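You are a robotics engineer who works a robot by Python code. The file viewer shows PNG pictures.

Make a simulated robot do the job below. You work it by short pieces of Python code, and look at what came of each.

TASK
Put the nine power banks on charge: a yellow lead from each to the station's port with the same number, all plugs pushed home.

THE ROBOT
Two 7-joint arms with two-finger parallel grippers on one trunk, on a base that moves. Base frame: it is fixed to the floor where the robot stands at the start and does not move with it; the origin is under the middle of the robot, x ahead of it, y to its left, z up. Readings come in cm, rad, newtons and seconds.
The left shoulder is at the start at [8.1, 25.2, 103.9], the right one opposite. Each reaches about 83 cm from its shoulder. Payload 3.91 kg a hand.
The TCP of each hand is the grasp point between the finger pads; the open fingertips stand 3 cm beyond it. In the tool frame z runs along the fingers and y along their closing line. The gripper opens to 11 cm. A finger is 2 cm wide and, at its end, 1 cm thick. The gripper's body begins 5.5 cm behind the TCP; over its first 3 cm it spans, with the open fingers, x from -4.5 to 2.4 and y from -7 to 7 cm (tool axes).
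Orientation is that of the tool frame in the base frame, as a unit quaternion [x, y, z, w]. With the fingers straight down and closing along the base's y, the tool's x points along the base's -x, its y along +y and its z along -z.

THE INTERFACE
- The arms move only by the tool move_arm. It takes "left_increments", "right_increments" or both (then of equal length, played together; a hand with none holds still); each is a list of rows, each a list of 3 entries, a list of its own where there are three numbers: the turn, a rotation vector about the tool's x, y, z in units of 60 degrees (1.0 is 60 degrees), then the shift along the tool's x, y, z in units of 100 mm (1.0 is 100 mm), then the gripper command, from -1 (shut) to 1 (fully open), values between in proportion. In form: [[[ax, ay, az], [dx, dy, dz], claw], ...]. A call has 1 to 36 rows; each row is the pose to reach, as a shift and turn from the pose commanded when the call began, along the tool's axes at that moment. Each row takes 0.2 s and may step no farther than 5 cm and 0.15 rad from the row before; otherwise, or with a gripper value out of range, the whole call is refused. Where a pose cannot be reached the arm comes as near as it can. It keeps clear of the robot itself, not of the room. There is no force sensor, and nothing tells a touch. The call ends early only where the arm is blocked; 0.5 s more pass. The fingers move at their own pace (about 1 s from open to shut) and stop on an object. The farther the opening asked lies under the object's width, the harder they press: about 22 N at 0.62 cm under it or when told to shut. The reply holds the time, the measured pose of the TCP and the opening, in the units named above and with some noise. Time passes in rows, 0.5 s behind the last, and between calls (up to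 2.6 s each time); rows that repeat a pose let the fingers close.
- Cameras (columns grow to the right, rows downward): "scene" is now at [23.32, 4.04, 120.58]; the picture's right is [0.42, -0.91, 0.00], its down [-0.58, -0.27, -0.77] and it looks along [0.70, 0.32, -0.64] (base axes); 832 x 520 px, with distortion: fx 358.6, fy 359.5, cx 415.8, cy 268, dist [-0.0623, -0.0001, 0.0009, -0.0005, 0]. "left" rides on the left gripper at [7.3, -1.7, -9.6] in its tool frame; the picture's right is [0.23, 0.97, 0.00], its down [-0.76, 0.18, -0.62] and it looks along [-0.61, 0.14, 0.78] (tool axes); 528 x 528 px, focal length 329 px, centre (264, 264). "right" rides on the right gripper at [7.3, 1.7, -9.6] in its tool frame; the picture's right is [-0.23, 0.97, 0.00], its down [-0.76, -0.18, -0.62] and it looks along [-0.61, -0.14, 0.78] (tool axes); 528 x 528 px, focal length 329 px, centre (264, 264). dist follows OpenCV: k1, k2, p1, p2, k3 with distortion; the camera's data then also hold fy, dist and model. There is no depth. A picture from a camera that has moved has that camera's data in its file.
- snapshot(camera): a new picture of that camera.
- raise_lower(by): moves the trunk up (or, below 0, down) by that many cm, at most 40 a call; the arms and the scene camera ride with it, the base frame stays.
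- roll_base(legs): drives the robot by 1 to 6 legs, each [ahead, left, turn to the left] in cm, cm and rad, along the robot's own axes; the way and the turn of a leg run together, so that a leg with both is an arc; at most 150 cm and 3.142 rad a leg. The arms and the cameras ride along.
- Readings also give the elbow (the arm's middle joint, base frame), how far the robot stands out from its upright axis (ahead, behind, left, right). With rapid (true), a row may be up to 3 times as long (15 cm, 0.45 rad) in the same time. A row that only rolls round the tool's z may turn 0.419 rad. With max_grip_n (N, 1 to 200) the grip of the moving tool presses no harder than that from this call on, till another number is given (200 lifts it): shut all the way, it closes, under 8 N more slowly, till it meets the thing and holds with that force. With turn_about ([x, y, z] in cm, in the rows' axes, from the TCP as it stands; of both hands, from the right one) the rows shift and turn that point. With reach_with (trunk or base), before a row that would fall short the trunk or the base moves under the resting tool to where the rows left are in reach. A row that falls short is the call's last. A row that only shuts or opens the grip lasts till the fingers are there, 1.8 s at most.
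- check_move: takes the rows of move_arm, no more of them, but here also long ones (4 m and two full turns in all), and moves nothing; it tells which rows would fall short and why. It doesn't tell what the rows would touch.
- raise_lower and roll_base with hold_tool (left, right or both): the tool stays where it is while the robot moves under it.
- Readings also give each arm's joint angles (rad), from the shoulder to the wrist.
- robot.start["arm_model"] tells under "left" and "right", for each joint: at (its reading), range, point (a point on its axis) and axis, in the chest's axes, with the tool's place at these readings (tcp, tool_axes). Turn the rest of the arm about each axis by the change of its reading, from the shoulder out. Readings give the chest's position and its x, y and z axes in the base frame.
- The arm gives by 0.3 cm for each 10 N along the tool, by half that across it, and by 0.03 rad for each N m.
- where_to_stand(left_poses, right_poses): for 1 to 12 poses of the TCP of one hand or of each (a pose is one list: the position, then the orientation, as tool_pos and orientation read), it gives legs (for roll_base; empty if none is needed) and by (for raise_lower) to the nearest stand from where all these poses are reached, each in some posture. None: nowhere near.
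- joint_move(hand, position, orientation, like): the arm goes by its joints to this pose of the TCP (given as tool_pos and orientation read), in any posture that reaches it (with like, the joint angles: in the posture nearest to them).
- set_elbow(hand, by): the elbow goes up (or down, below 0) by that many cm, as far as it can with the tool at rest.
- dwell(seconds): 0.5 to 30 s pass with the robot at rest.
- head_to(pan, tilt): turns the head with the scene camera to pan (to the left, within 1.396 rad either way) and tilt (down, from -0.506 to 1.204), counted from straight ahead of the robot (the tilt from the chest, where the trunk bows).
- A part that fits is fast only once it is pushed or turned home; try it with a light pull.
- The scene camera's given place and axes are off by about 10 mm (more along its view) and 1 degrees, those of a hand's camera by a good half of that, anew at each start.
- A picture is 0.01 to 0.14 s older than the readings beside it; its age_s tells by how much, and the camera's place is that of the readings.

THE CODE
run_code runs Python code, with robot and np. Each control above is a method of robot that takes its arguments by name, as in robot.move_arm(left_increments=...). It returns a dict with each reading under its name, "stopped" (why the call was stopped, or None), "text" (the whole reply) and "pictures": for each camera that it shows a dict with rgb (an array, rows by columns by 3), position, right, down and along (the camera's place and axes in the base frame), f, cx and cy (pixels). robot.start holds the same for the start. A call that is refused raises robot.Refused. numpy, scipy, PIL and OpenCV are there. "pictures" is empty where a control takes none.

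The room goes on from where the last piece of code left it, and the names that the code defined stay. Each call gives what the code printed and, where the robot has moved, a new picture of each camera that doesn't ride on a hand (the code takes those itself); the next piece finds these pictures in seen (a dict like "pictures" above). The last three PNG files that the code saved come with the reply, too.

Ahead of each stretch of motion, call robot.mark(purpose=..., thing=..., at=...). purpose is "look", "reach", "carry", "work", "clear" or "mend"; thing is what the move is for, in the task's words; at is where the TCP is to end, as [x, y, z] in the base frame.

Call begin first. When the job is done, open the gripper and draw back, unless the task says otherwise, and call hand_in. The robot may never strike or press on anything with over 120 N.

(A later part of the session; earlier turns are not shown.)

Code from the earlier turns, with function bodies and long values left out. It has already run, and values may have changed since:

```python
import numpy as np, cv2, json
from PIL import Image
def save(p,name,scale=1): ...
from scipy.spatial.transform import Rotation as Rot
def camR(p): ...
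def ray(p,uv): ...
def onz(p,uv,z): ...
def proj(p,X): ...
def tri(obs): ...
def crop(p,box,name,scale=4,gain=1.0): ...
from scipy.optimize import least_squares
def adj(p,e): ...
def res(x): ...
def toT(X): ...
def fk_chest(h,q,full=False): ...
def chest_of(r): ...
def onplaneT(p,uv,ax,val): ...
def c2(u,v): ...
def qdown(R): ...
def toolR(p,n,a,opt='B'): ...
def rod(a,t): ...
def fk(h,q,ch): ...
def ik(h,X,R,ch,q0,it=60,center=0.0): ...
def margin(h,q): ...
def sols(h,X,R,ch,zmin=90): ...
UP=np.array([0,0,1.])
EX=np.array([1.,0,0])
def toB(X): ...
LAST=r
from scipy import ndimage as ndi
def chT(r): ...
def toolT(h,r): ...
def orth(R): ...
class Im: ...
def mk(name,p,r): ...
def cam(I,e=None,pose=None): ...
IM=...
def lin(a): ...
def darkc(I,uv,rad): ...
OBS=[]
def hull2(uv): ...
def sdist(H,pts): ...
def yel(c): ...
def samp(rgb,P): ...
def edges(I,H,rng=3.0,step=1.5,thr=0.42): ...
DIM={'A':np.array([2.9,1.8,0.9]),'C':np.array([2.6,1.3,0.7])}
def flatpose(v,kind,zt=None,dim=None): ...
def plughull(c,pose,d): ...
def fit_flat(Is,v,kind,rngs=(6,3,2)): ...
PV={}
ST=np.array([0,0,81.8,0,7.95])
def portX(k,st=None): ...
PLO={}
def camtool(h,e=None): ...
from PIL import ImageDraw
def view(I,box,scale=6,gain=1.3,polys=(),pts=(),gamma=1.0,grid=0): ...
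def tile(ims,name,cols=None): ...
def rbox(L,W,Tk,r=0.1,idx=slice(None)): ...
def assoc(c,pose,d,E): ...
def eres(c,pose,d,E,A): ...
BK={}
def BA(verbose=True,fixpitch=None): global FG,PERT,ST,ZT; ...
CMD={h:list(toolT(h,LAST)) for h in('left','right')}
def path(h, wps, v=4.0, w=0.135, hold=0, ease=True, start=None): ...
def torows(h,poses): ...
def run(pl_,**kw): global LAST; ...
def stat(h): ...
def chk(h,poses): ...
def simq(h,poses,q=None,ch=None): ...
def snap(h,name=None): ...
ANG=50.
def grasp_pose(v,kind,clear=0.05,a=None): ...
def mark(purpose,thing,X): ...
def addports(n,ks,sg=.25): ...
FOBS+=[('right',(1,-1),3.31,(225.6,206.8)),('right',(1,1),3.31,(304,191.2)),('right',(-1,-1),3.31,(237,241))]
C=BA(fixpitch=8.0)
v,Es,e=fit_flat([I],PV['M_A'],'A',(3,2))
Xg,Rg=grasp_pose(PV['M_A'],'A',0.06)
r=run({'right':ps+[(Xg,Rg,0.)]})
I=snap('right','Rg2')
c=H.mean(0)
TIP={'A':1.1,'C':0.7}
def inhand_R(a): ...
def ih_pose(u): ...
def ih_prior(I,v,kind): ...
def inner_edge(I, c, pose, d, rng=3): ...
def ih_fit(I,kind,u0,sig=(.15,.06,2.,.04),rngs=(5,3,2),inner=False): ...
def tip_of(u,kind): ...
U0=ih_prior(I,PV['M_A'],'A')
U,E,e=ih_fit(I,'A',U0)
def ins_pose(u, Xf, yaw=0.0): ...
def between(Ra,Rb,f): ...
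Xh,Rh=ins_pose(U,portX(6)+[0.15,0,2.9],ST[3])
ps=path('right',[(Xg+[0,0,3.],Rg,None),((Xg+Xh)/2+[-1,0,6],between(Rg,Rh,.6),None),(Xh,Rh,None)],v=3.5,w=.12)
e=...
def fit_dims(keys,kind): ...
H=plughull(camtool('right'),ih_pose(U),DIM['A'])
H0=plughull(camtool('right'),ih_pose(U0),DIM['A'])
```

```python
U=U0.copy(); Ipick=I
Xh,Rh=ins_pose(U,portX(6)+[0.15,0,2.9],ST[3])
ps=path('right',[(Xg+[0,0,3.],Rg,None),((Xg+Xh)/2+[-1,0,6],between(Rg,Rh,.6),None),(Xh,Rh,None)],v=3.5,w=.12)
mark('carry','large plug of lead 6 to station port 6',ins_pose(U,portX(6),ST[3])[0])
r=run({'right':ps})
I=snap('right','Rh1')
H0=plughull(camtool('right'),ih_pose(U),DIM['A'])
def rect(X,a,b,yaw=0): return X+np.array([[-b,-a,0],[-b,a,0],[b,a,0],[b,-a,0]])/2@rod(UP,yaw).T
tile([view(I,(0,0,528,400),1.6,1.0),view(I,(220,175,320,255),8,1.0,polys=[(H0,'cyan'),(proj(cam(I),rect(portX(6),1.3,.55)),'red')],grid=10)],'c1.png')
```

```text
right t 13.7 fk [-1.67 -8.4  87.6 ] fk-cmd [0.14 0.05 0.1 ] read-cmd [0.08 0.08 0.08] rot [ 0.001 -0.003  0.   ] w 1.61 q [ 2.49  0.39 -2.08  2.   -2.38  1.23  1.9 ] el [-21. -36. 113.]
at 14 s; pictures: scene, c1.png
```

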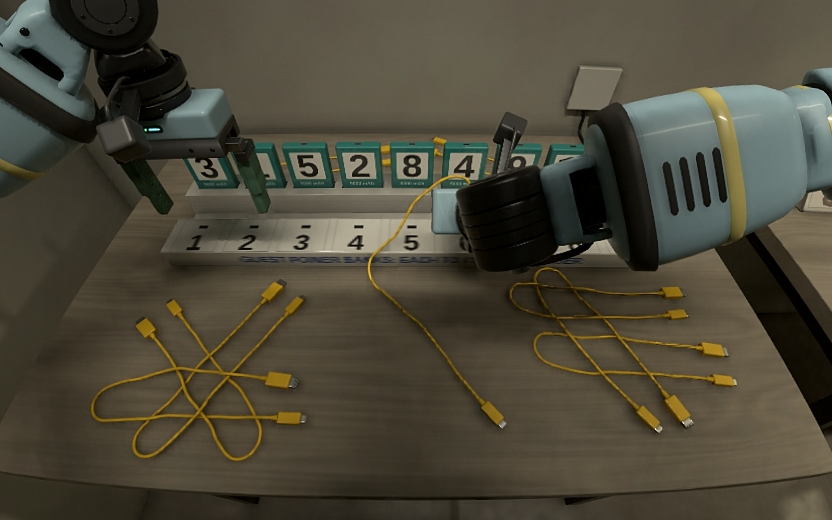

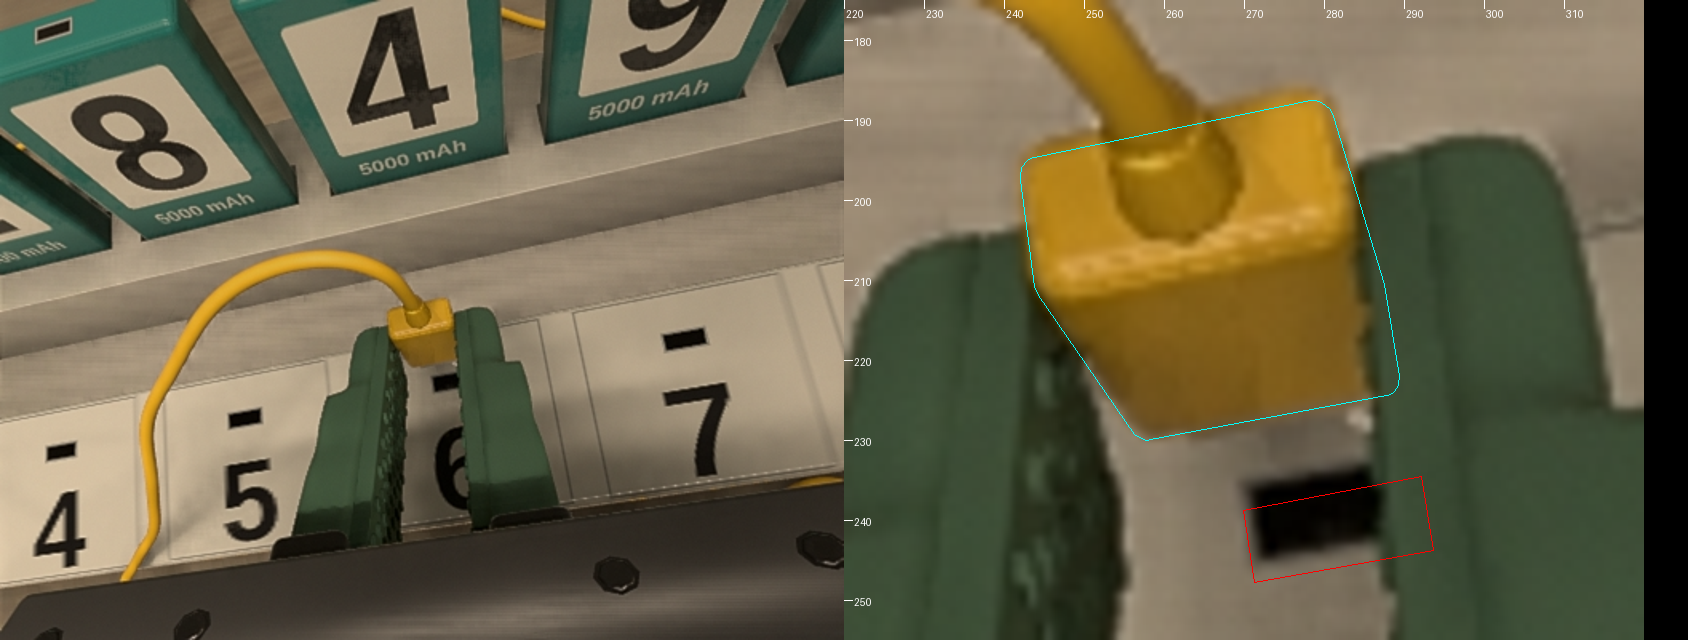

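```python
addports('Rh1',[4,5,7],.2)
q,a=darkc(I,(33,18),16); print(q,a); BK['b5']=np.array([9,-.4,90.5]); OBS.append(('Rh1','b5',q,.5))
for s_,uv in {3:(303.6,143.2),4:(357.5,143.2),5:(412,143),6:(466.5,143.5),7:(520.5,144.2)}.items():
    g=IM['S1'].rgb[...,1].astype(float); u,v=int(uv[0]),int(uv[1]); w=g[v-2:v+3,u-6:u+7]; a=np.clip(np.percentile(w,70)-w-8,0,None); yy,xx=np.mgrid[v-2:v+3,u-6:u+7]
    q=np.array([(a*xx).sum(),(a*yy).sum()])/a.sum()+.5; print(s_,q)
    if s_==5: OBS.append(('S1','b5',q,.4))
C=BA(fixpitch=8.0); print({k:v.round(3) for k,v in PERT.items()},BK)
def ortho(I,c,X,hw=(2,1.2),res=0.01):
    ys=np.arange(hw[0],-hw[0],-res); xs=np.arange(hw[1],-hw[1],-res); G=np.stack([X[0]+xs[:,None]+0*ys,X[1]+ys[None]+0*xs[:,None],np.full((len(xs),len(ys)),X[2])],-1)
    return samp(I.rgb,proj(c,G.reshape(-1,3)).reshape(len(xs),len(ys),2))
for k in(4,5,7):
    o=ortho(I,C['Rh1'],portX(k),(1.2,.8)).mean(2); th_=(np.median(o)+o.min())/2; m=o<th_; ys=np.where(m[80])[0]; xs=np.where(m[:,120])[0]; print(k,len(ys)*.01,len(xs)*.01,(ys.mean()-120)*.01,(xs.mean()-80)*.01)
tile([view(I,(5,0,65,40),10,1.3,grid=10),view(I,(400,195,460,235),10,1.3,gamma=.5,grid=10)],'c1.png')
```

```text
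Rh1 4 [ 38.3 282.2] [ 0.5 -3.1] 146
Rh1 5 [153.3 261.6] [ 0.6 -3. ] 174
Rh1 7 [428.5 212.1] [ 0.9 -2.8] 252
[33.508 19.105] 104.81545064377681
3 [303.671 143.287]
4 [357.576 143.316]
5 [412.191 143.121]
6 [466.562 143.403]
7 [520.532 144.341]
cost 285.07519149867306 2085 
HE [[ 0.444 -0.315 -1.121 -0.003  0.007 -0.001]
 [-0.267  0.049  0.942 -0.01  -0.004  0.006]
 [-0.234 -0.006 -0.297 -0.006 -0.    -0.01 ]] 
sd [[0.089 0.121 0.076 0.002 0.001 0.001]
 [0.032 0.041 0.045 0.002 0.002 0.001]
 [0.025 0.039 0.046 0.002 0.001 0.001]] 
ST,ZT [ 0.681 -0.461 81.433 -0.005  8.    78.079] [0.038 0.034 0.051 0.001 0.002 0.051] 
dim [2.739 1.655 0.793 2.532 1.248 0.708] [0.014 0.009 0.015 0.013 0.009 0.015] base [-0.003 -0.015 -0.   ] FG [0.967 2.988 0.081]
{'L0': array([-0.032,  0.001, -0.006, -0.   , -0.001, -0.   ]), 'L1': array([ 0.002, -0.005,  0.008,  0.   ,  0.   ,  0.   ]), 'R0': array([-0.034,  0.013,  0.013, -0.   , -0.001,  0.   ]), 'R1': array([ 0.011, -0.003, -0.032,  0.   ,  0.   ,  0.001]), 'Rg1': array([ 0.01 , -0.009, -0.022,  0.   ,  0.   , -0.   ]), 'Rh1': array([-0.033,  0.115,  0.008, -0.002, -0.   , -0.002]), 'S0': array([-0.003, -0.011, -0.018,  0.   , -0.   ,  0.   ]), 'S1': array([ 0.008,  0.005,  0.004, -0.   ,  0.   ,  0.   ]), 'S2': array([ 0.009,  0.001, -0.002, -0.   ,  0.   ,  0.   ])} {'b5': array([ 9.051, -0.64 , 90.251])}
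4 1.3 0.54 -0.005 -0.005
5 1.31 0.55 0.0 0.0
7 1.3 0.56 -0.005 -0.005
at 14 s; pictures: c1.png
```

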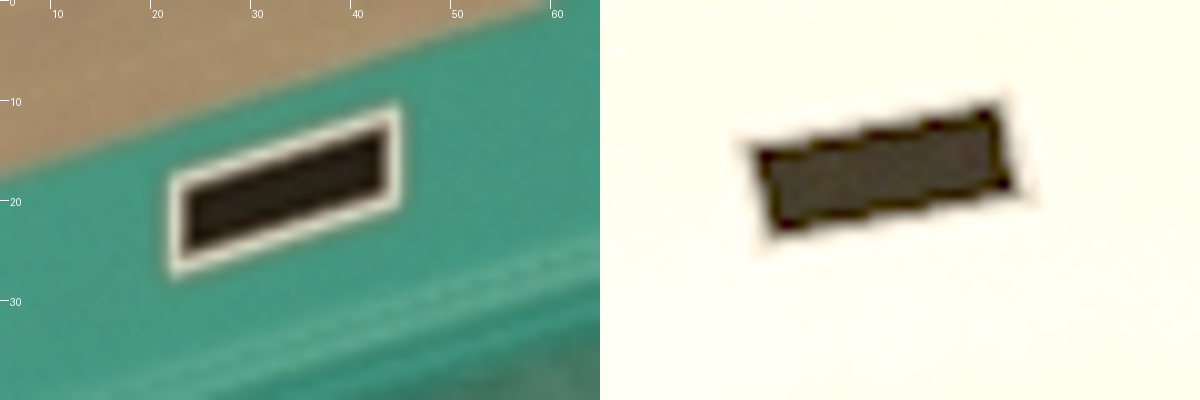

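```python
I2=snap('right','tmp'); addports('tmp',[4,5,7]); OBS[:]=[o for o in OBS if o[0]!='tmp']
print(I.p['position'],I2.p['position'],I.p['age_s'],I2.p['age_s'])
print(toT(I2.p['position']),cam(I,np.zeros(6))['position'])
print(LAST['right_joint angles'],LAST['chest position'],LAST['chest axes'])
r=robot.dwell(seconds=0.5); LAST=r; stat('right'); print(LAST['right_joint angles'],LAST['chest position'],LAST['chest axes'])
I2=snap('right','tmp'); addports('tmp',[4,5,7]); OBS[:]=[o for o in OBS if o[0]!='tmp']
```

```text
tmp 4 [ 38.1 282.1] [ 0.4 -3. ] 148
tmp 5 [153.1 261.5] [ 0.5 -2.8] 175
tmp 7 [428.4 212.2] [ 0.9 -2.5] 250
[70.6  21.54 99.37] [70.61 21.54 99.36] 0.038 0.047
[-4.595 -9.928 99.36 ] [ -4.415 -10.154  99.341]
[2.487, 0.393, -2.08, 1.998, -2.381, 1.229, 1.897] [26.45, -1.83, 105.18] [[0.6466, 0.526, -0.5524], [-0.631, 0.7758, 0.0001], [0.4286, 0.3485, 0.8336]]
right t 14.5 fk [-1.7  -8.4  87.57] fk-cmd [0.12 0.05 0.07] read-cmd [0.07 0.07 0.07] rot [-0.    -0.002  0.001] w 1.61 q [ 2.49  0.39 -2.08  2.   -2.38  1.23  1.9 ] el [-21. -36. 113.]
[2.487, 0.393, -2.08, 1.998, -2.379, 1.229, 1.895] [26.44, -1.82, 105.18] [[0.6467, 0.526, -0.5524], [-0.631, 0.7758, 0.0], [0.4286, 0.3486, 0.8336]]
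tmp 4 [ 37.8 282. ] [ 0.9 -2.4] 147
tmp 5 [152.9 261.4] [ 0.8 -2.3] 175
tmp 7 [428.1 212.1] [ 0.8 -2. ] 253
at 14 s; pictures: scene
```

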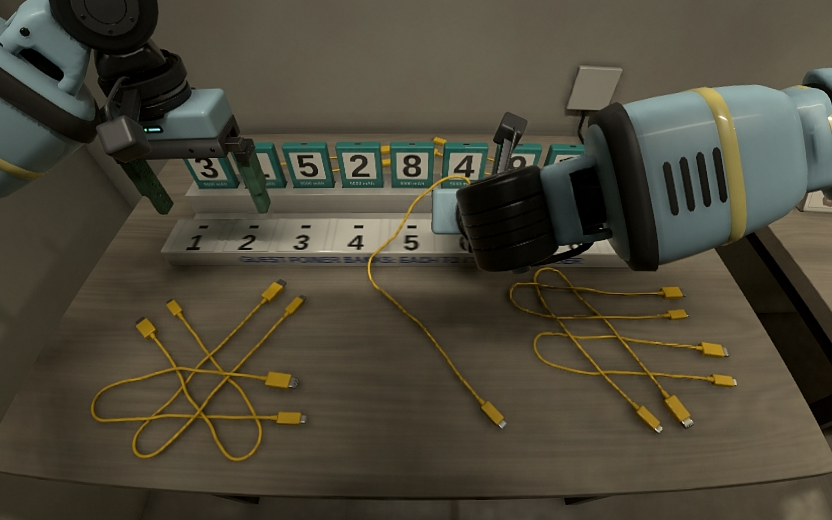

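```python
def flatview(n,k,zoff):
    X,R=flatpose(PV[k],k[-1]); ps_=np.arange(-1,1.6,.005); ws=np.arange(1,-1,-.005)
    G=X+ps_[None,:,None]*R[:,0]+ws[:,None,None]*R[:,1]+zoff*UP
    o=samp(IM[n].rgb,proj(C[n],G.reshape(-1,3)).reshape(len(ws),len(ps_),2)); im=Image.fromarray(np.clip(o*1.5,0,255).astype(np.uint8)); d=ImageDraw.Draw(im)
    for t in np.arange(0,1.5,.2): d.line([((t+1)*200,0),((t+1)*200,30)],fill='red'); d.text(((t+1)*200,32),'%.1f'%t)
    for t in np.arange(-.6,.7,.2): d.line([(490,(1-t)*200),(520,(1-t)*200)],fill='red')
    return im
tile([flatview('L0','M_A',.15),flatview('L1','Lb_A',.15),flatview('S1','Lc_A',.1),flatview('L0','M_C',.08),flatview('L1','La_C',.08),flatview('L0','Lb_C',.08)],'c1.png',3)
```

```text
at 14 s; pictures: c1.png
```

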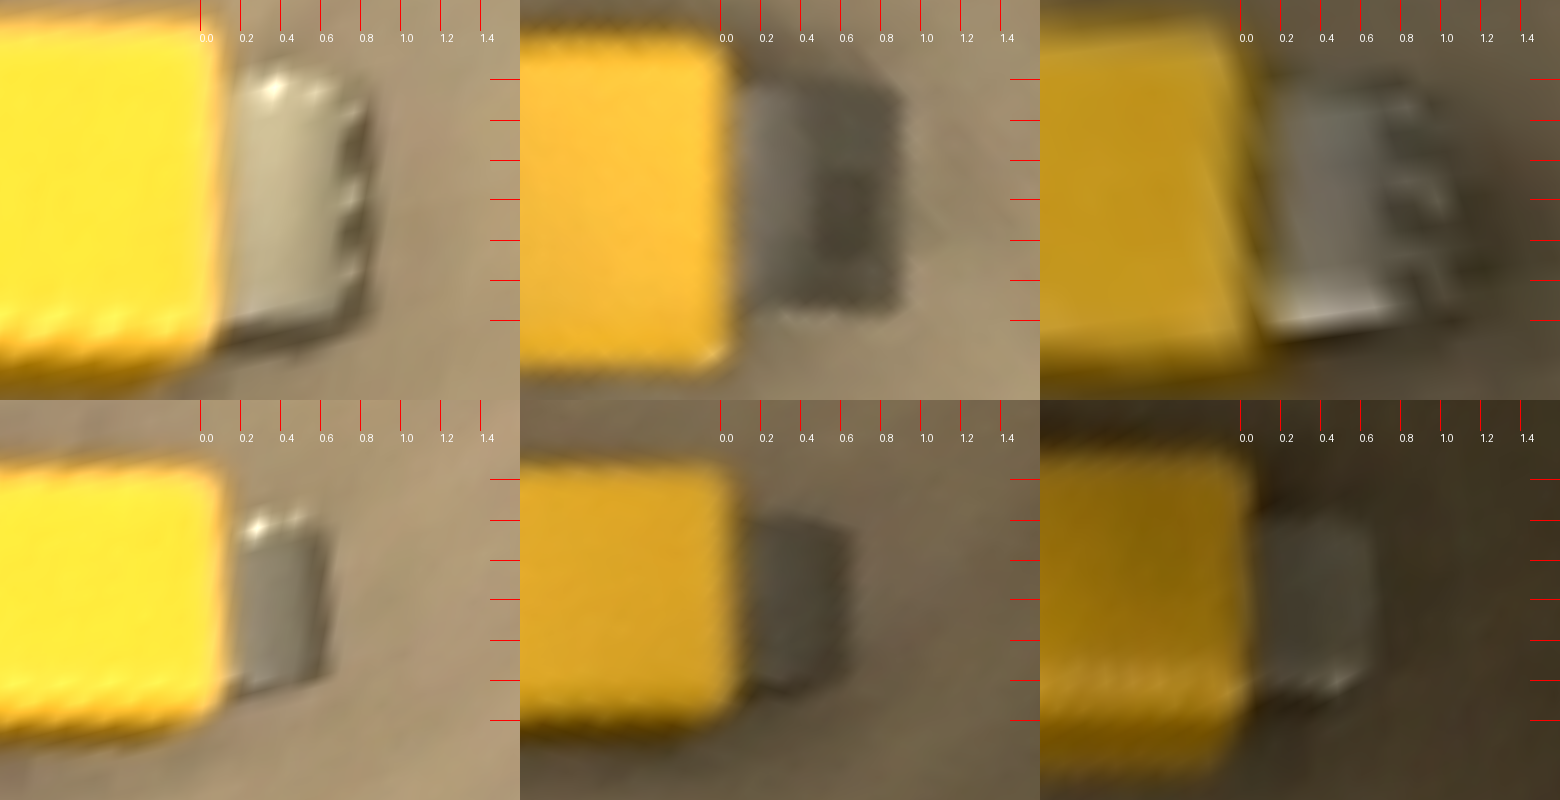

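```python
TIP={'A':0.9,'C':0.65}
def port_meas(I,c,k):
    uv=proj(c,portX(k))
    if not(20<uv[0]<508 and 10<uv[1]<330): return None
    g=ndi.uniform_filter(I.rgb.astype(float).mean(2),3); u,v=int(uv[0]),int(uv[1]); R_=4
    w=g[v-R_:v+R_+1,u-R_:u+R_+1]; j=np.unravel_index(w.argmin(),w.shape); u0=np.array([u-R_+j[1],v-R_+j[0]])
    q,a=darkc(I,u0,int(1.1*329/np.linalg.norm(portX(k)-c['position']))+7)
    ea=cv2.contourArea(proj(c,rect(portX(k),1.3,.55)).astype(np.float32))
    if not(.9<a/ea<1.25) or np.linalg.norm(q-uv)>7: return None
    return q
def locate(I,obs,st=.12,sr=.003):
    # obs: list of (X, uv, sigma); gives the tool pose that the picture implies
    def pose(x): return I.T+x[:3],Rot.from_rotvec(x[3:]).as_matrix()@I.R
    f=lambda x: np.concatenate([(proj(cam(I,pose=pose(x)),X)-uv)/sg for X,uv,sg in obs]+[x[:3]/st,x[3:]/sr])
    s=least_squares(f,np.zeros(6),x_scale=[1,1,1,.03,.03,.03]); return pose(s.x),s.x,np.abs(s.fun[:-6]).max()
def station_obs(I,ks=range(1,10)):
    c=cam(I); o=[]
    for k in ks:
        q=port_meas(I,c,k)
        if q is not None: o.append((portX(k),q,.25,k))
    print('ports seen',[a[3] for a in o]); return [a[:3] for a in o]
(Tt,Rr),x_,m_=locate(I2,station_obs(I2)); print(x_,m_)
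U1,E,e=ih_fit(I2,'A',U0,sig=(.05,.06,2,.04)); print(U0,U1,e,tip_of(U0,'A'),tip_of(U1,'A'))
for u in(U0,U1): print('tip-port',Tt+Rr@tip_of(u,'A')-portX(6),'axis',Rr@ih_pose(u)[1][:,0])
tile([view(I2,(230,175,300,250),11,1.2,polys=[(plughull(camtool('right'),ih_pose(U1),DIM['A']),'red'),(H0,'cyan'),(proj(cam(I2,pose=(Tt,Rr)),rect(portX(6),1.3,.55)),'red')],pts=[(E,'blue')],grid=10)],'c1.png')
```

```text
ports seen [4, 5, 7]
[-0.114  0.056 -0.001  0.     0.     0.002] 0.16014637667399256
[ 3.179 -2.595 50.157  0.   ] [ 3.175 -2.617 50.836 -0.005] 0.20213322548645943 [-1.458  0.     4.608] [-1.448 -0.005  4.613]
tip-port [0.154 0.115 2.069] axis [ 0.001  0.    -1.   ]
tip-port [0.165 0.12  2.074] axis [-0.011  0.    -1.   ]
at 14 s; pictures: c1.png
```

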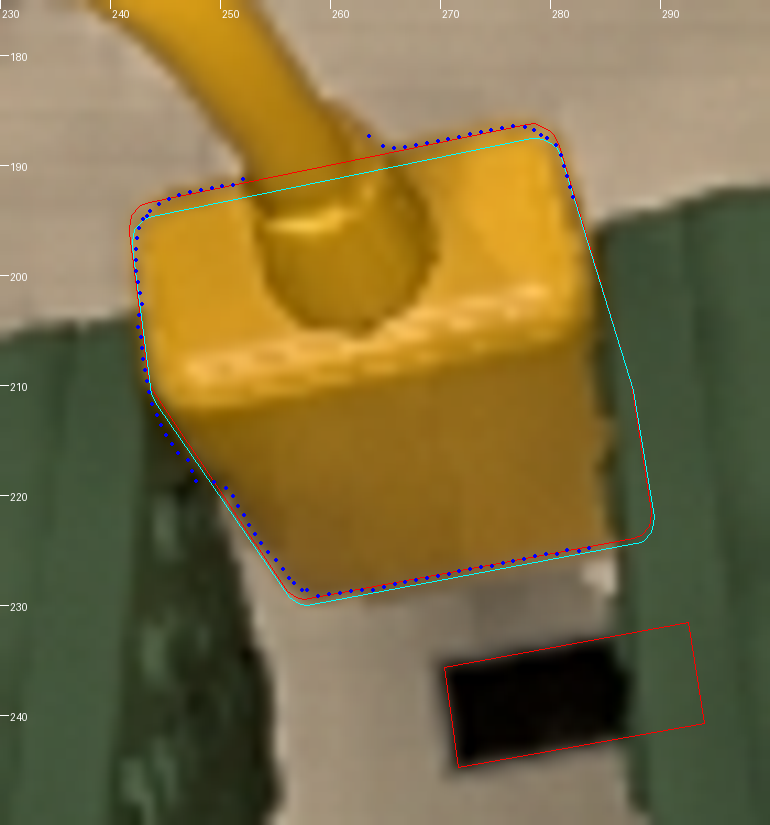

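```python
U=U1.copy()
def tiperr(I,u,kind,X,obs):
    (Tt,Rr),x_,m_=locate(I,obs); d=Tt+Rr@tip_of(u,kind)-X
    print('corr',x_.round(3),'res',round(m_,1),'tip-port',d.round(3),'axis',(Rr@ih_pose(u)[1][:,0]).round(3)); return d,(Tt,Rr)
d,_=tiperr(I2,U,'A',portX(6),station_obs(I2))
r=run({'right':path('right',[(CMD['right'][0]-d+[0,0,.2],None,None)],v=.9)})
I=snap('right'); d,pose=tiperr(I,U,'A',portX(6),station_obs(I))
tile([view(I,(230,175,300,250),9,1.2,polys=[(plughull(camtool('right'),ih_pose(U),DIM['A']),'cyan'),(proj(cam(I,pose=pose),rect(portX(6),1.3,.55)),'red')],grid=10)],'c1.png')
```

```text
ports seen [4, 5, 7]
corr [-0.114  0.056 -0.001  0.     0.     0.002] res 0.2 tip-port [0.165 0.12  2.074] axis [-0.011  0.    -1.   ]
right t 15.7 fk [-1.92 -8.58 85.74] fk-cmd [ 0.06 -0.01  0.11] read-cmd [-0.05 -0.05  0.01] rot [ 0.001 -0.001  0.003] w 1.61 q [ 2.45  0.39 -2.09  2.   -2.43  1.23  1.92] el [-21. -36. 112.]
ports seen [5, 7]
corr [-0.079 -0.036 -0.036  0.     0.    -0.001] res 0.1 tip-port [-0.027 -0.158  0.202] axis [-0.011  0.001 -1.   ]
at 16 s; pictures: scene, c1.png
```

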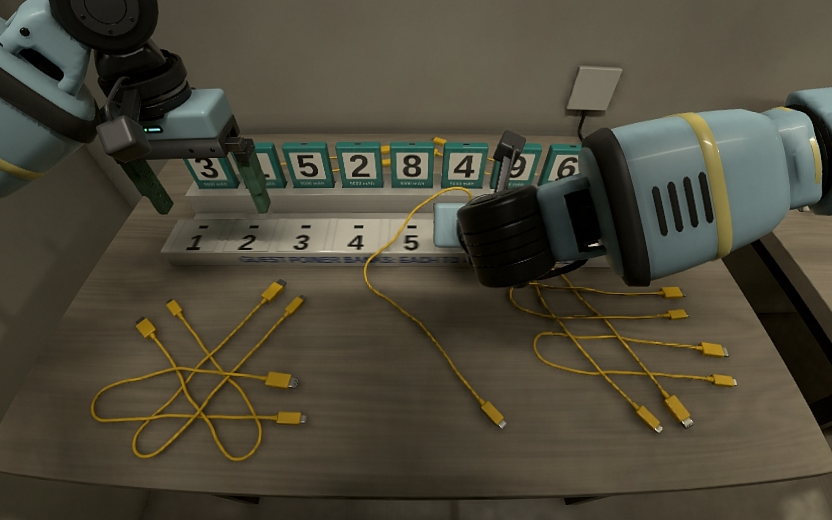

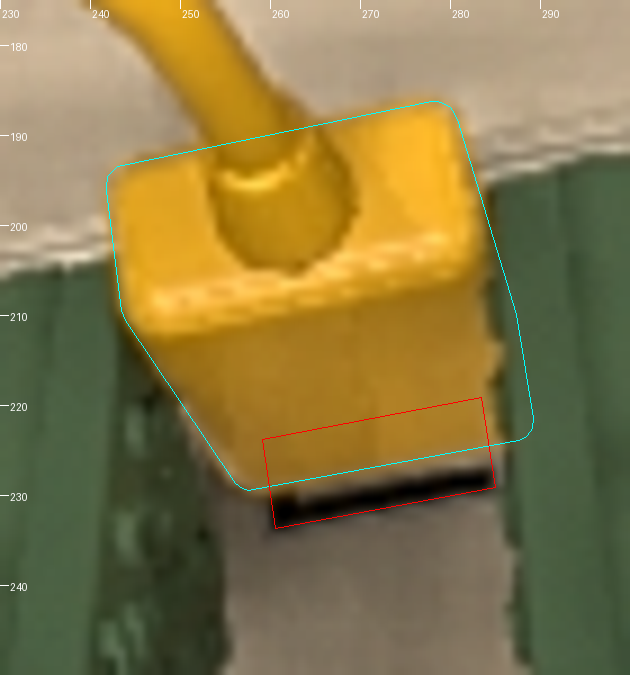

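```python
r=run({'right':[(CMD['right'][0]+[0.025,0.13,-0.05],CMD['right'][1],0.)]})
I=snap('right'); d,pose=tiperr(I,U,'A',portX(6),station_obs(I))
I=snap('right'); d,pose=tiperr(I,U,'A',portX(6),station_obs(I))
```

```text
right t 16.2 fk [-1.91 -8.4  85.75] fk-cmd [0.04 0.04 0.17] read-cmd [-0.04  0.09  0.05] rot [ 0.001 -0.002  0.002] w 1.61 q [ 2.44  0.39 -2.09  2.   -2.43  1.24  1.92] el [-21. -35. 111.]
ports seen [5, 7]
corr [-0.086 -0.001 -0.05  -0.     0.     0.001] res 0.1 tip-port [-0.023  0.062  0.204] axis [-0.01   0.001 -1.   ]
ports seen [5, 7]
corr [-0.085 -0.001 -0.052 -0.     0.     0.001] res 0.1 tip-port [-0.022  0.062  0.203] axis [-0.01   0.001 -1.   ]
at 16 s; pictures: scene
```

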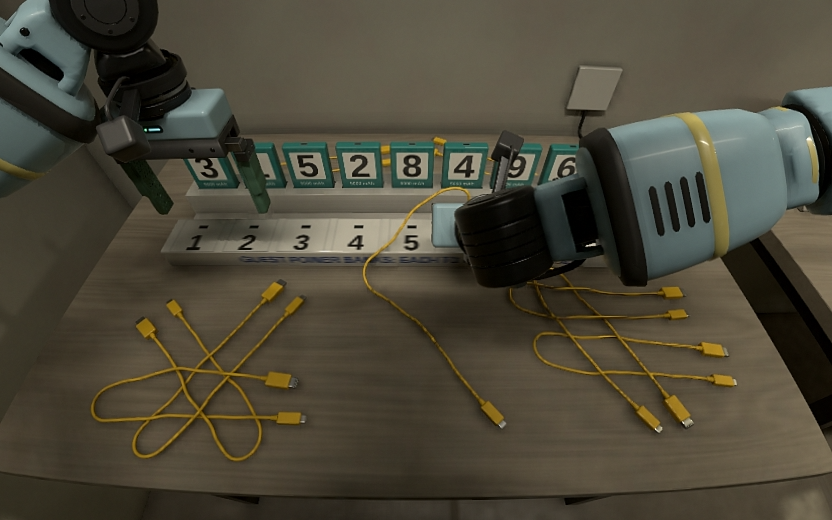

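```python
mark('work','large plug of lead 6 into station port 6',ins_pose(U,portX(6),ST[3])[0])
r=run({'right':path('right',[(CMD['right'][0]+[0.02,-0.03,-0.6],None,None)],v=.35)})
I=snap('right'); d,pose=tiperr(I,U,'A',portX(6),station_obs(I))
U1,E,e=ih_fit(I,'A',U,sig=(.05,.06,2,.04)); print(U1-U,e)
tile([view(I,(230,175,300,250),9,1.2,polys=[(plughull(camtool('right'),ih_pose(U),DIM['A']),'cyan'),(proj(cam(I,pose=pose),rect(portX(6),1.3,.55)),'red')],grid=10)],'c1.png')
```

```text
right t 17.2 fk [-1.96 -8.34 85.47] fk-cmd [-0.02  0.13  0.49] read-cmd [-0.04  0.06  0.26] rot [ 0.001 -0.008  0.003] w 1.61 q [ 2.46  0.38 -2.11  2.   -2.43  1.23  1.94] el [-21. -35. 112.]
ports seen [5, 7]
corr [-0.047 -0.053 -0.198 -0.     0.    -0.   ] res 0.2 tip-port [-0.004  0.068 -0.211] axis [-0.004  0.001 -1.   ]
[-0.001 -0.011 -0.227 -0.005] 0.18275705914706106
at 17 s; pictures: scene, c1.png
```

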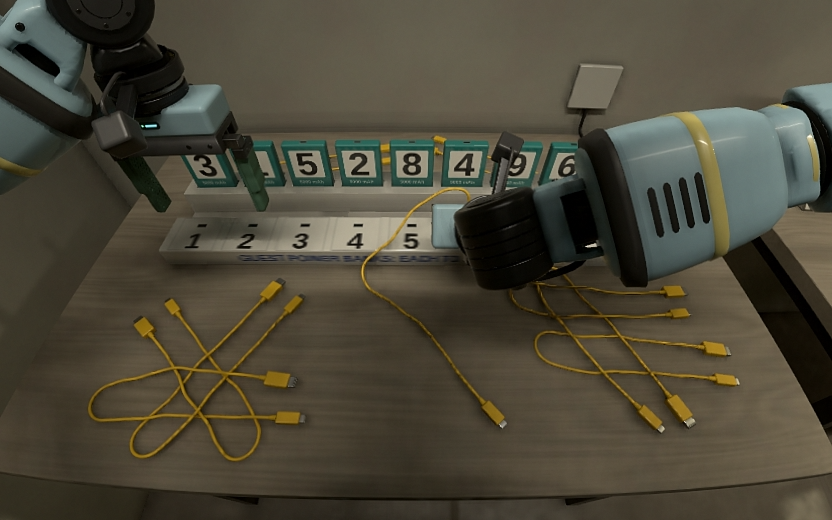

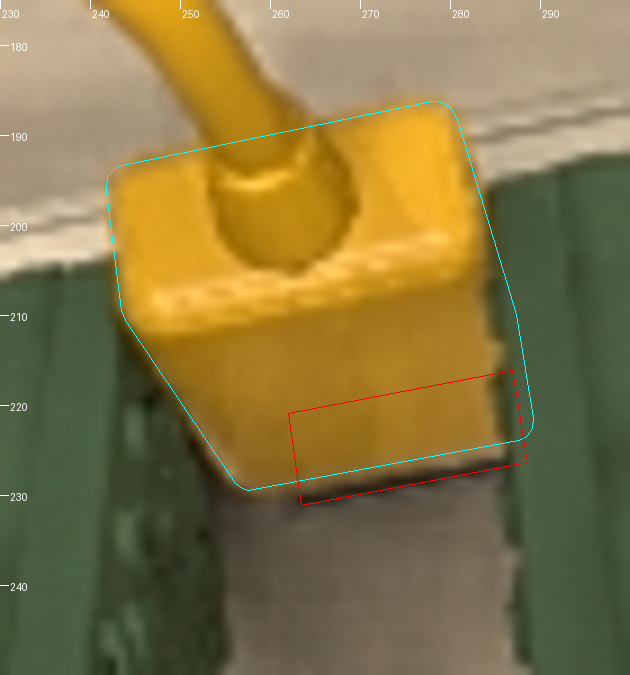

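```python
r=run({'right':path('right',[(CMD['right'][0]+[0.0,-0.07,-0.45],None,None)],v=.25)})
I=snap('right'); d,pose=tiperr(I,U,'A',portX(6),station_obs(I))
U1,E,e=ih_fit(I,'A',U,sig=(.15,.06,2,.04)); print(U1-U,e, LAST['chest position'])
tile([view(I,(230,175,300,250),9,1.2,polys=[(plughull(camtool('right'),ih_pose(U),DIM['A']),'cyan'),(proj(cam(I,pose=pose),rect(portX(6),1.3,.55)),'red')],grid=10)],'c1.png')
```

```text
right t 18.1 fk [-1.99 -8.49 85.19] fk-cmd [-0.06  0.05  0.66] read-cmd [-0.09  0.1   0.45] rot [ 0.    -0.012  0.003] w 1.61 q [ 2.46  0.38 -2.11  2.   -2.44  1.23  1.94] el [-21. -35. 111.]
ports seen [5, 7]
corr [-0.026  0.054 -0.139 -0.     0.     0.001] res 0.1 tip-port [-0.002  0.026 -0.421] axis [ 0.  0. -1.]
[ 0.029  0.051  1.534 -0.006] 0.2234289879303988 [26.35, -1.86, 104.88]
at 18 s; pictures: scene, c1.png
```

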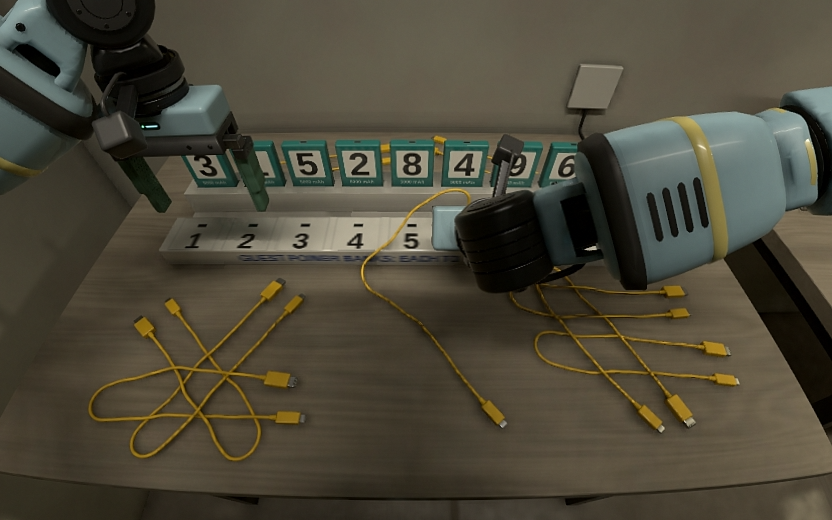

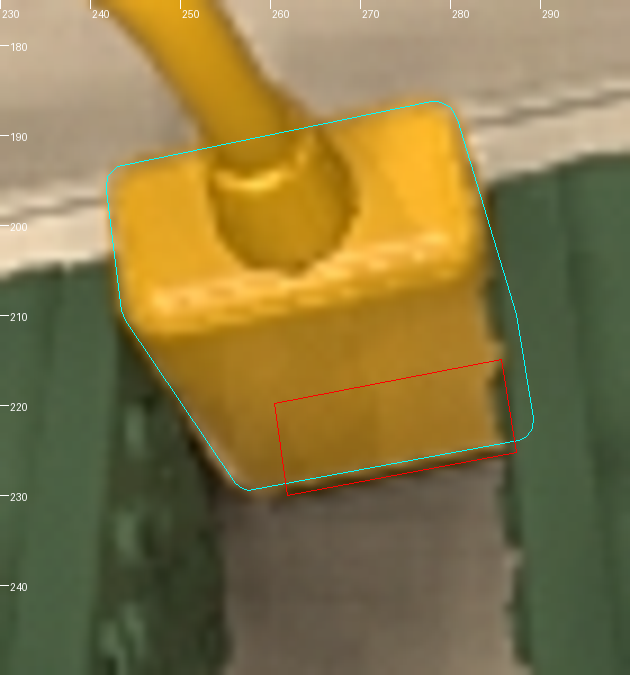

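```python
Iprev=I
r=run({'right':path('right',[(CMD['right'][0]+[0.0,0,-0.55],None,None)],v=.25)})
I=snap('right'); d,pose=tiperr(I,U,'A',portX(6),station_obs(I))
U1,E,e=ih_fit(I,'A',U,sig=(.15,.06,2,.04)); print(U1-U,e, LAST['chest position'])
Hh=plughull(camtool('right'),ih_pose(U),DIM['A'])
tile([view(J,(225,175,305,250),7,1.3,gamma=.8,polys=[(Hh,'cyan')],grid=10) for J in(I2,Iprev,I)],'c1.png')
```

```text
right t 19.0 fk [-2.   -8.42 84.69] fk-cmd [-0.06  0.12  0.72] read-cmd [-0.08  0.13  0.56] rot [ 0.001 -0.012  0.003] w 1.61 q [ 2.44  0.38 -2.12  2.   -2.46  1.23  1.95] el [-21. -35. 111.]
ports seen [5, 7]
corr [-0.019 -0.014 -0.137  0.     0.    -0.001] res 0.1 tip-port [ 0.002  0.025 -0.916] axis [-0.001  0.001 -1.   ]
[ 0.029 -0.003  0.332 -0.004] 0.1926370634907003 [26.35, -1.87, 104.88]
at 19 s; pictures: scene, c1.png
```

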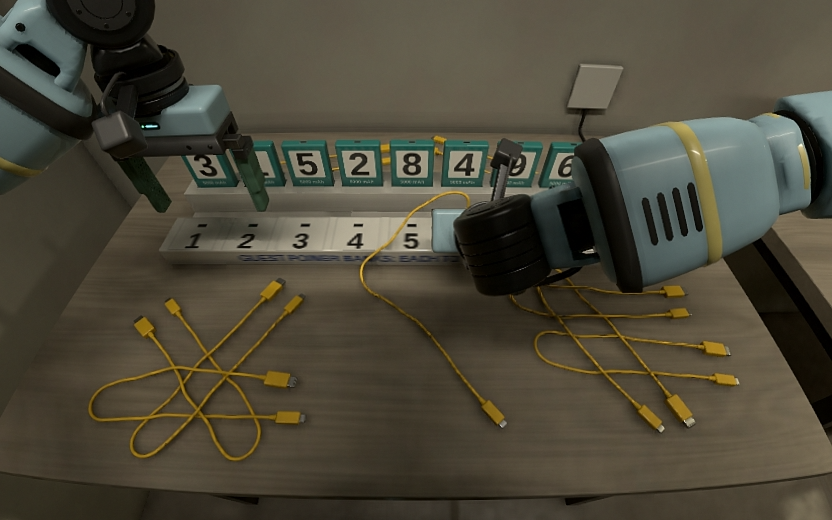

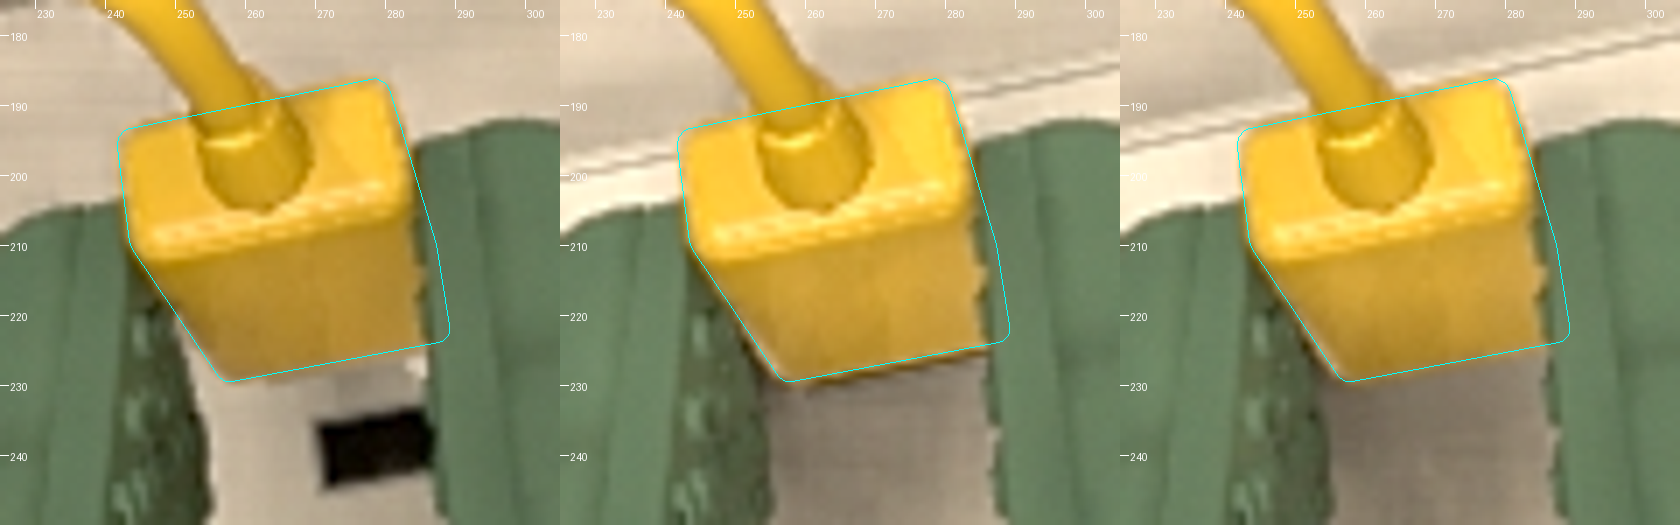

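```python
r=run({'right':path('right',[(CMD['right'][0]+[0.0,0,-0.3],None,None)],v=.25)})
I=snap('right'); d,pose=tiperr(I,U,'A',portX(6),station_obs(I))
U1,E,e=ih_fit(I,'A',U,sig=(.15,.06,2,.04)); print(U1-U,e, LAST['chest position'])
```

```text
right t 19.5 fk [-2.04 -8.45 84.49] fk-cmd [-0.11  0.09  0.82] read-cmd [-0.1   0.12  0.83] rot [ 0.002 -0.016  0.003] w 1.61 q [ 2.44  0.38 -2.12  2.   -2.47  1.23  1.95] el [-21. -35. 111.]
ports seen [5, 7]
corr [ 0.013  0.006  0.041  0.    -0.    -0.001] res 0.1 tip-port [ 0.005  0.026 -0.923] axis [ 0.005  0.002 -1.   ]
[ 0.023 -0.     0.344 -0.005] 0.18900253853577 [26.37, -1.92, 104.77]
at 20 s; pictures: scene
```

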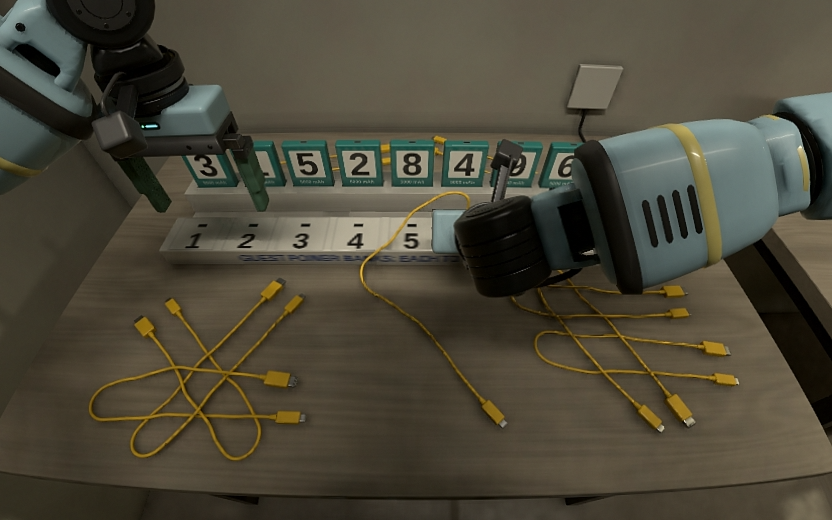

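```python
r=run({'right':path('right',[(CMD['right'][0]+[0.0,0.03,0.95],None,None)],v=.5)})
I=snap('right'); d,pose=tiperr(I,U,'A',portX(6),station_obs(I))
```

```text
right t 20.4 fk [-1.95 -8.48 84.52] fk-cmd [-0.01  0.04 -0.1 ] read-cmd [-0.04  0.09 -0.07] rot [ 0.    -0.002  0.002] w 1.61 q [ 2.44  0.38 -2.11  1.99 -2.44  1.23  1.94] el [-21. -36. 111.]
ports seen [5, 7]
corr [-0.033  0.041  0.05  -0.    -0.     0.001] res 0.1 tip-port [-0.005  0.027 -0.921] axis [-0.01 -0.   -1.  ]
at 20 s; pictures: scene
```

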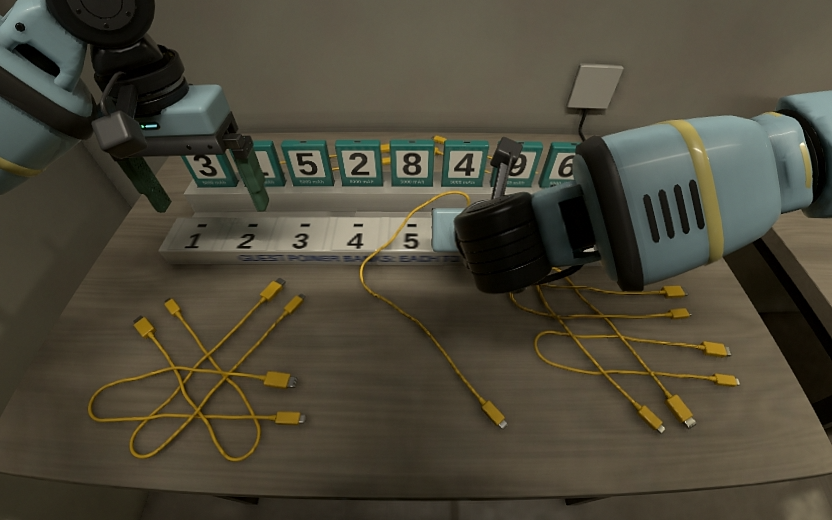

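```python
def lum(c): return c[...,0]*.299+c[...,1]*.587+c[...,2]*.114
def rect_model(X,a,b,yaw=0,step=.06):
    P=[];N=[]
    for s in(-1,1):
        for y in np.arange(-a/2+.1,a/2-.099,step): P.append([s*b/2,y,0]);N.append([s,0,0])
        for x_ in np.linspace(-b/2+.09,b/2-.09,5): P.append([x_,s*a/2,0]);N.append([0,s,0])
    R=rod(UP,yaw); return X+np.array(P)@R.T,np.array(N,float)@R.T
DIG={}
def learn_digit(I,c,k):
    X=portX(k)+[-2.9,0,0]; res=.02; o=lum(ortho(I,c,X,(1.8,2.1),res)); bg=ndi.gaussian_filter(ndi.grey_closing(o,size=55),8); a=ndi.gaussian_filter(o/bg,1.5)
    m=(a<(1+np.percentile(a,3))/2).astype(np.uint8); m[:8]=0;m[-4:]=0; lab,n=ndi.label(m); sz=ndi.sum(m,lab,range(1,n+1)); m=(lab==1+np.argmax(sz)).astype(np.uint8)
    sd=ndi.gaussian_filter(ndi.distance_transform_edt(1-m)-ndi.distance_transform_edt(m),1.5); gy,gx=np.gradient(sd)
    cs,_=cv2.findContours(m,cv2.RETR_LIST,cv2.CHAIN_APPROX_NONE); p=np.vstack([c_[::7,0] for c_ in cs]); g=np.c_[gx[p[:,1],p[:,0]],gy[p[:,1],p[:,0]]]; nn=np.linalg.norm(g,axis=1); g/=nn[:,None]+1e-9; pf=p+.5*g
    ok=nn>.7; P=np.c_[X[0]+2.1-pf[:,1]*res,X[1]+1.8-pf[:,0]*res,np.full(len(p),X[2])]; N=np.c_[-g[:,1],-g[:,0],np.zeros(len(p))]
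    DIG[k]=(P[ok]-portX(k),N[ok]); return Image.fromarray((np.clip(a,0,1)*200+m*55).astype(np.uint8)).convert('RGB')
def handmask(I,u=None,kind=None):
    m=np.zeros((528,528),np.uint8); c=camtool(I.cam)
    cv2.fillPoly(m,[np.array([[0,366],[528,295],[528,528],[0,528]] if I.cam=='right' else [[0,302],[528,374],[528,528],[0,528]])],1)
    for s in(-1,1):
        for z0,z1,t in((1.,3.05,1.1),(-5.5,1.3,1.6)):
            P=np.array([[x_,s*(I.w/2+y),z] for x_ in(-1.03,1.03) for y in(0,t) for z in(z0,z1)]); cv2.fillConvexPoly(m,np.round(hull2(proj(c,P))-.5).astype(np.int32),1)
    if u is not None:
        pose=ih_pose(u); a,b={'A':(.6,.22),'C':(.42,.13)}[kind]
        cv2.fillConvexPoly(m,np.round(plughull(c,pose,DIM[kind])-.5).astype(np.int32),1)
        P=pose[0]+np.array([[x_,y,z] for x_ in(0,TIP[kind]) for y in(-a,a) for z in(-b*.6,b*.6)])@pose[1].T; cv2.fillConvexPoly(m,np.round(hull2(proj(c,P))-.5).astype(np.int32),1)
    return m>0
def dark_edges(I,c,P,N,mask,rng=3,half=1.75,mode='half'):
    p=proj(c,P); tg=proj(c,P+.01*np.cross(N,UP))-p; n=np.c_[tg[:,1],-tg[:,0]]; n/=np.linalg.norm(n,axis=1)[:,None]; n*=np.sign(((proj(c,P+.01*N)-p)*n).sum(1))[:,None]
    hk=int(half*4); t=np.arange(-rng-half,rng+half+.01,.25); Q=p[:,None]+n[:,None]*t[None,:,None]; Cc=samp(I.rgb,Q); g=lum(Cc)
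    bad=mask[np.clip(Q[...,1].astype(int),0,527),np.clip(Q[...,0].astype(int),0,527)]|((yel(Cc)>.36)&(Cc[...,0]>50))|(Q.min(2)<2)|(Q.max(2)>526)
    dg=(g[:,4:]-g[:,:-4])/(g[:,4:]+g[:,:-4]+40); idx=[];out=[]
    for j in range(len(P)):
        d=dg[j,hk-2:len(t)-hk-2]; c_=d.argmax()+hk
        seg=g[j,c_-hk:c_+hk+1]; lo=seg[:hk].min(); hi=seg[hk:].max() if mode=='peak' else seg[-2:].mean()
        if bad[j,c_-hk+2:c_+hk+1].any() or hi<1.9*lo+8: continue
        a=(seg-lo)/(hi-lo); k=np.where((a[:-1]<.5)&(a[1:]>=.5))[0]
        if len(k)==0: continue
        k=k[np.abs(k-hk).argmin()]; tt=t[c_-hk+k]+.25*(.5-a[k])/(a[k+1]-a[k]); idx.append(j); out.append(p[j]+n[j]*tt)
    idx=np.array(idx,int); return P[idx],np.array(out).reshape(-1,2),n[idx]
def locate2(I,models,u=None,kind=None,st=.12,sr=.003,x0=None,rngs=(5,2.5,1.5),stz=None):
    mask=handmask(I,u,kind); x=np.zeros(6) if x0 is None else x0.copy(); xp=x.copy(); stv=np.array([st,st,stz or st])
    pose=lambda x:(I.T+x[:3],Rot.from_rotvec(x[3:]).as_matrix()@I.R)
    for rg in rngs:
        c=cam(I,pose=pose(x)); Es=[dark_edges(I,c,m[0],m[1],mask,rg,mode=m[3] if len(m)>3 else 'half')+(m[2],) for m in models]; cnt=[len(e[0]) for e in Es]; Es=[e for e in Es if len(e[0])>2]
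        if not Es: print('NO EDGES'); return pose(x),x,[],cnt
        P=np.vstack([e[0] for e in Es]);q=np.vstack([e[1] for e in Es]);n=np.vstack([e[2] for e in Es]); w=np.concatenate([np.full(len(e[0]),1/(e[3]*np.sqrt(max(len(e[0]),6)/6))) for e in Es]); wr=np.ones(len(P))
        for it in range(4):
            f=lambda x:np.r_[((proj(cam(I,pose=pose(x)),P)-q)*n).sum(1)*w*wr,(x-xp)[:3]/stv,(x-xp)[3:]/sr]
            s=least_squares(f,x,x_scale=[1,1,1,.03,.03,.03]); x=s.x; r_=s.fun[:-6]/w/wr; wr=1/np.sqrt(1+(r_/(.25*rg))**2)
    return pose(x),x,(q,np.median(np.abs(r_))),cnt
def st_models(skip=()):
    M=[rect_model(portX(k),1.3,.55,ST[3])+(.25,) for k in range(1,10) if k not in skip]
    return M+[(P+portX(k),N,.3) for k,(P,N) in DIG.items()]
ims=[]
for n,ks in(('L1',[1,2,3,4]),('Rh1',[5,7]),('L0',[6]),('R1',[8]),('S2',[9])):
    for k in ks: ims.append(learn_digit(IM[n],C[n],k))
tile(ims,'c1.png'); DIG.pop(9)
def near_models(I,k,skip=()):
    c=cam(I); out=[]
    for m in st_models(skip):
        p=proj(c,m[0].mean(0))
        if 0<p[0]<528 and 0<p[1]<360 and (m[0].mean(0)-c['position'])@c['along']>3: out.append(m)
    return out
for J in(I2,I):
    pose,x_,(q,e),cnt=locate2(J,near_models(J,6,[6] if J is I else []),U,'A'); print(x_,e,cnt,pose[0]+pose[1]@tip_of(U,'A')-portX(6))
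tile([view(I,(0,100,528,380),2.5,1.0,pts=[(q,'red')])],'c2.png')
S=snap('scene')
for k in['Ra_A','Ra_C','M_C']:
    v,Es,e=fit_flat([S],PV[k],k[-1],(3,2)); print(k,PV[k],v)
```

```text
[-0.115  0.051  0.004  0.001  0.001  0.002] 0.1816295711848635 [48, 48, 28, 48, 83, 95, 69, 45] [0.164 0.116 2.079]
[-0.037  0.04   0.052 -0.001 -0.001  0.001] 0.20342645466803774 [48, 48, 95, 69, 60] [-0.007  0.024 -0.917]
Ra_A [-26.982 -31.983  -2.769] [-26.974 -31.976  -2.757]
Ra_C [-27.584 -28.281  -2.513] [-27.583 -28.273  -2.512]
M_C [-26.383 -10.538  -2.28 ] [-26.561 -10.39   -2.458]
at 20 s; pictures: c1.png, c2.png
```

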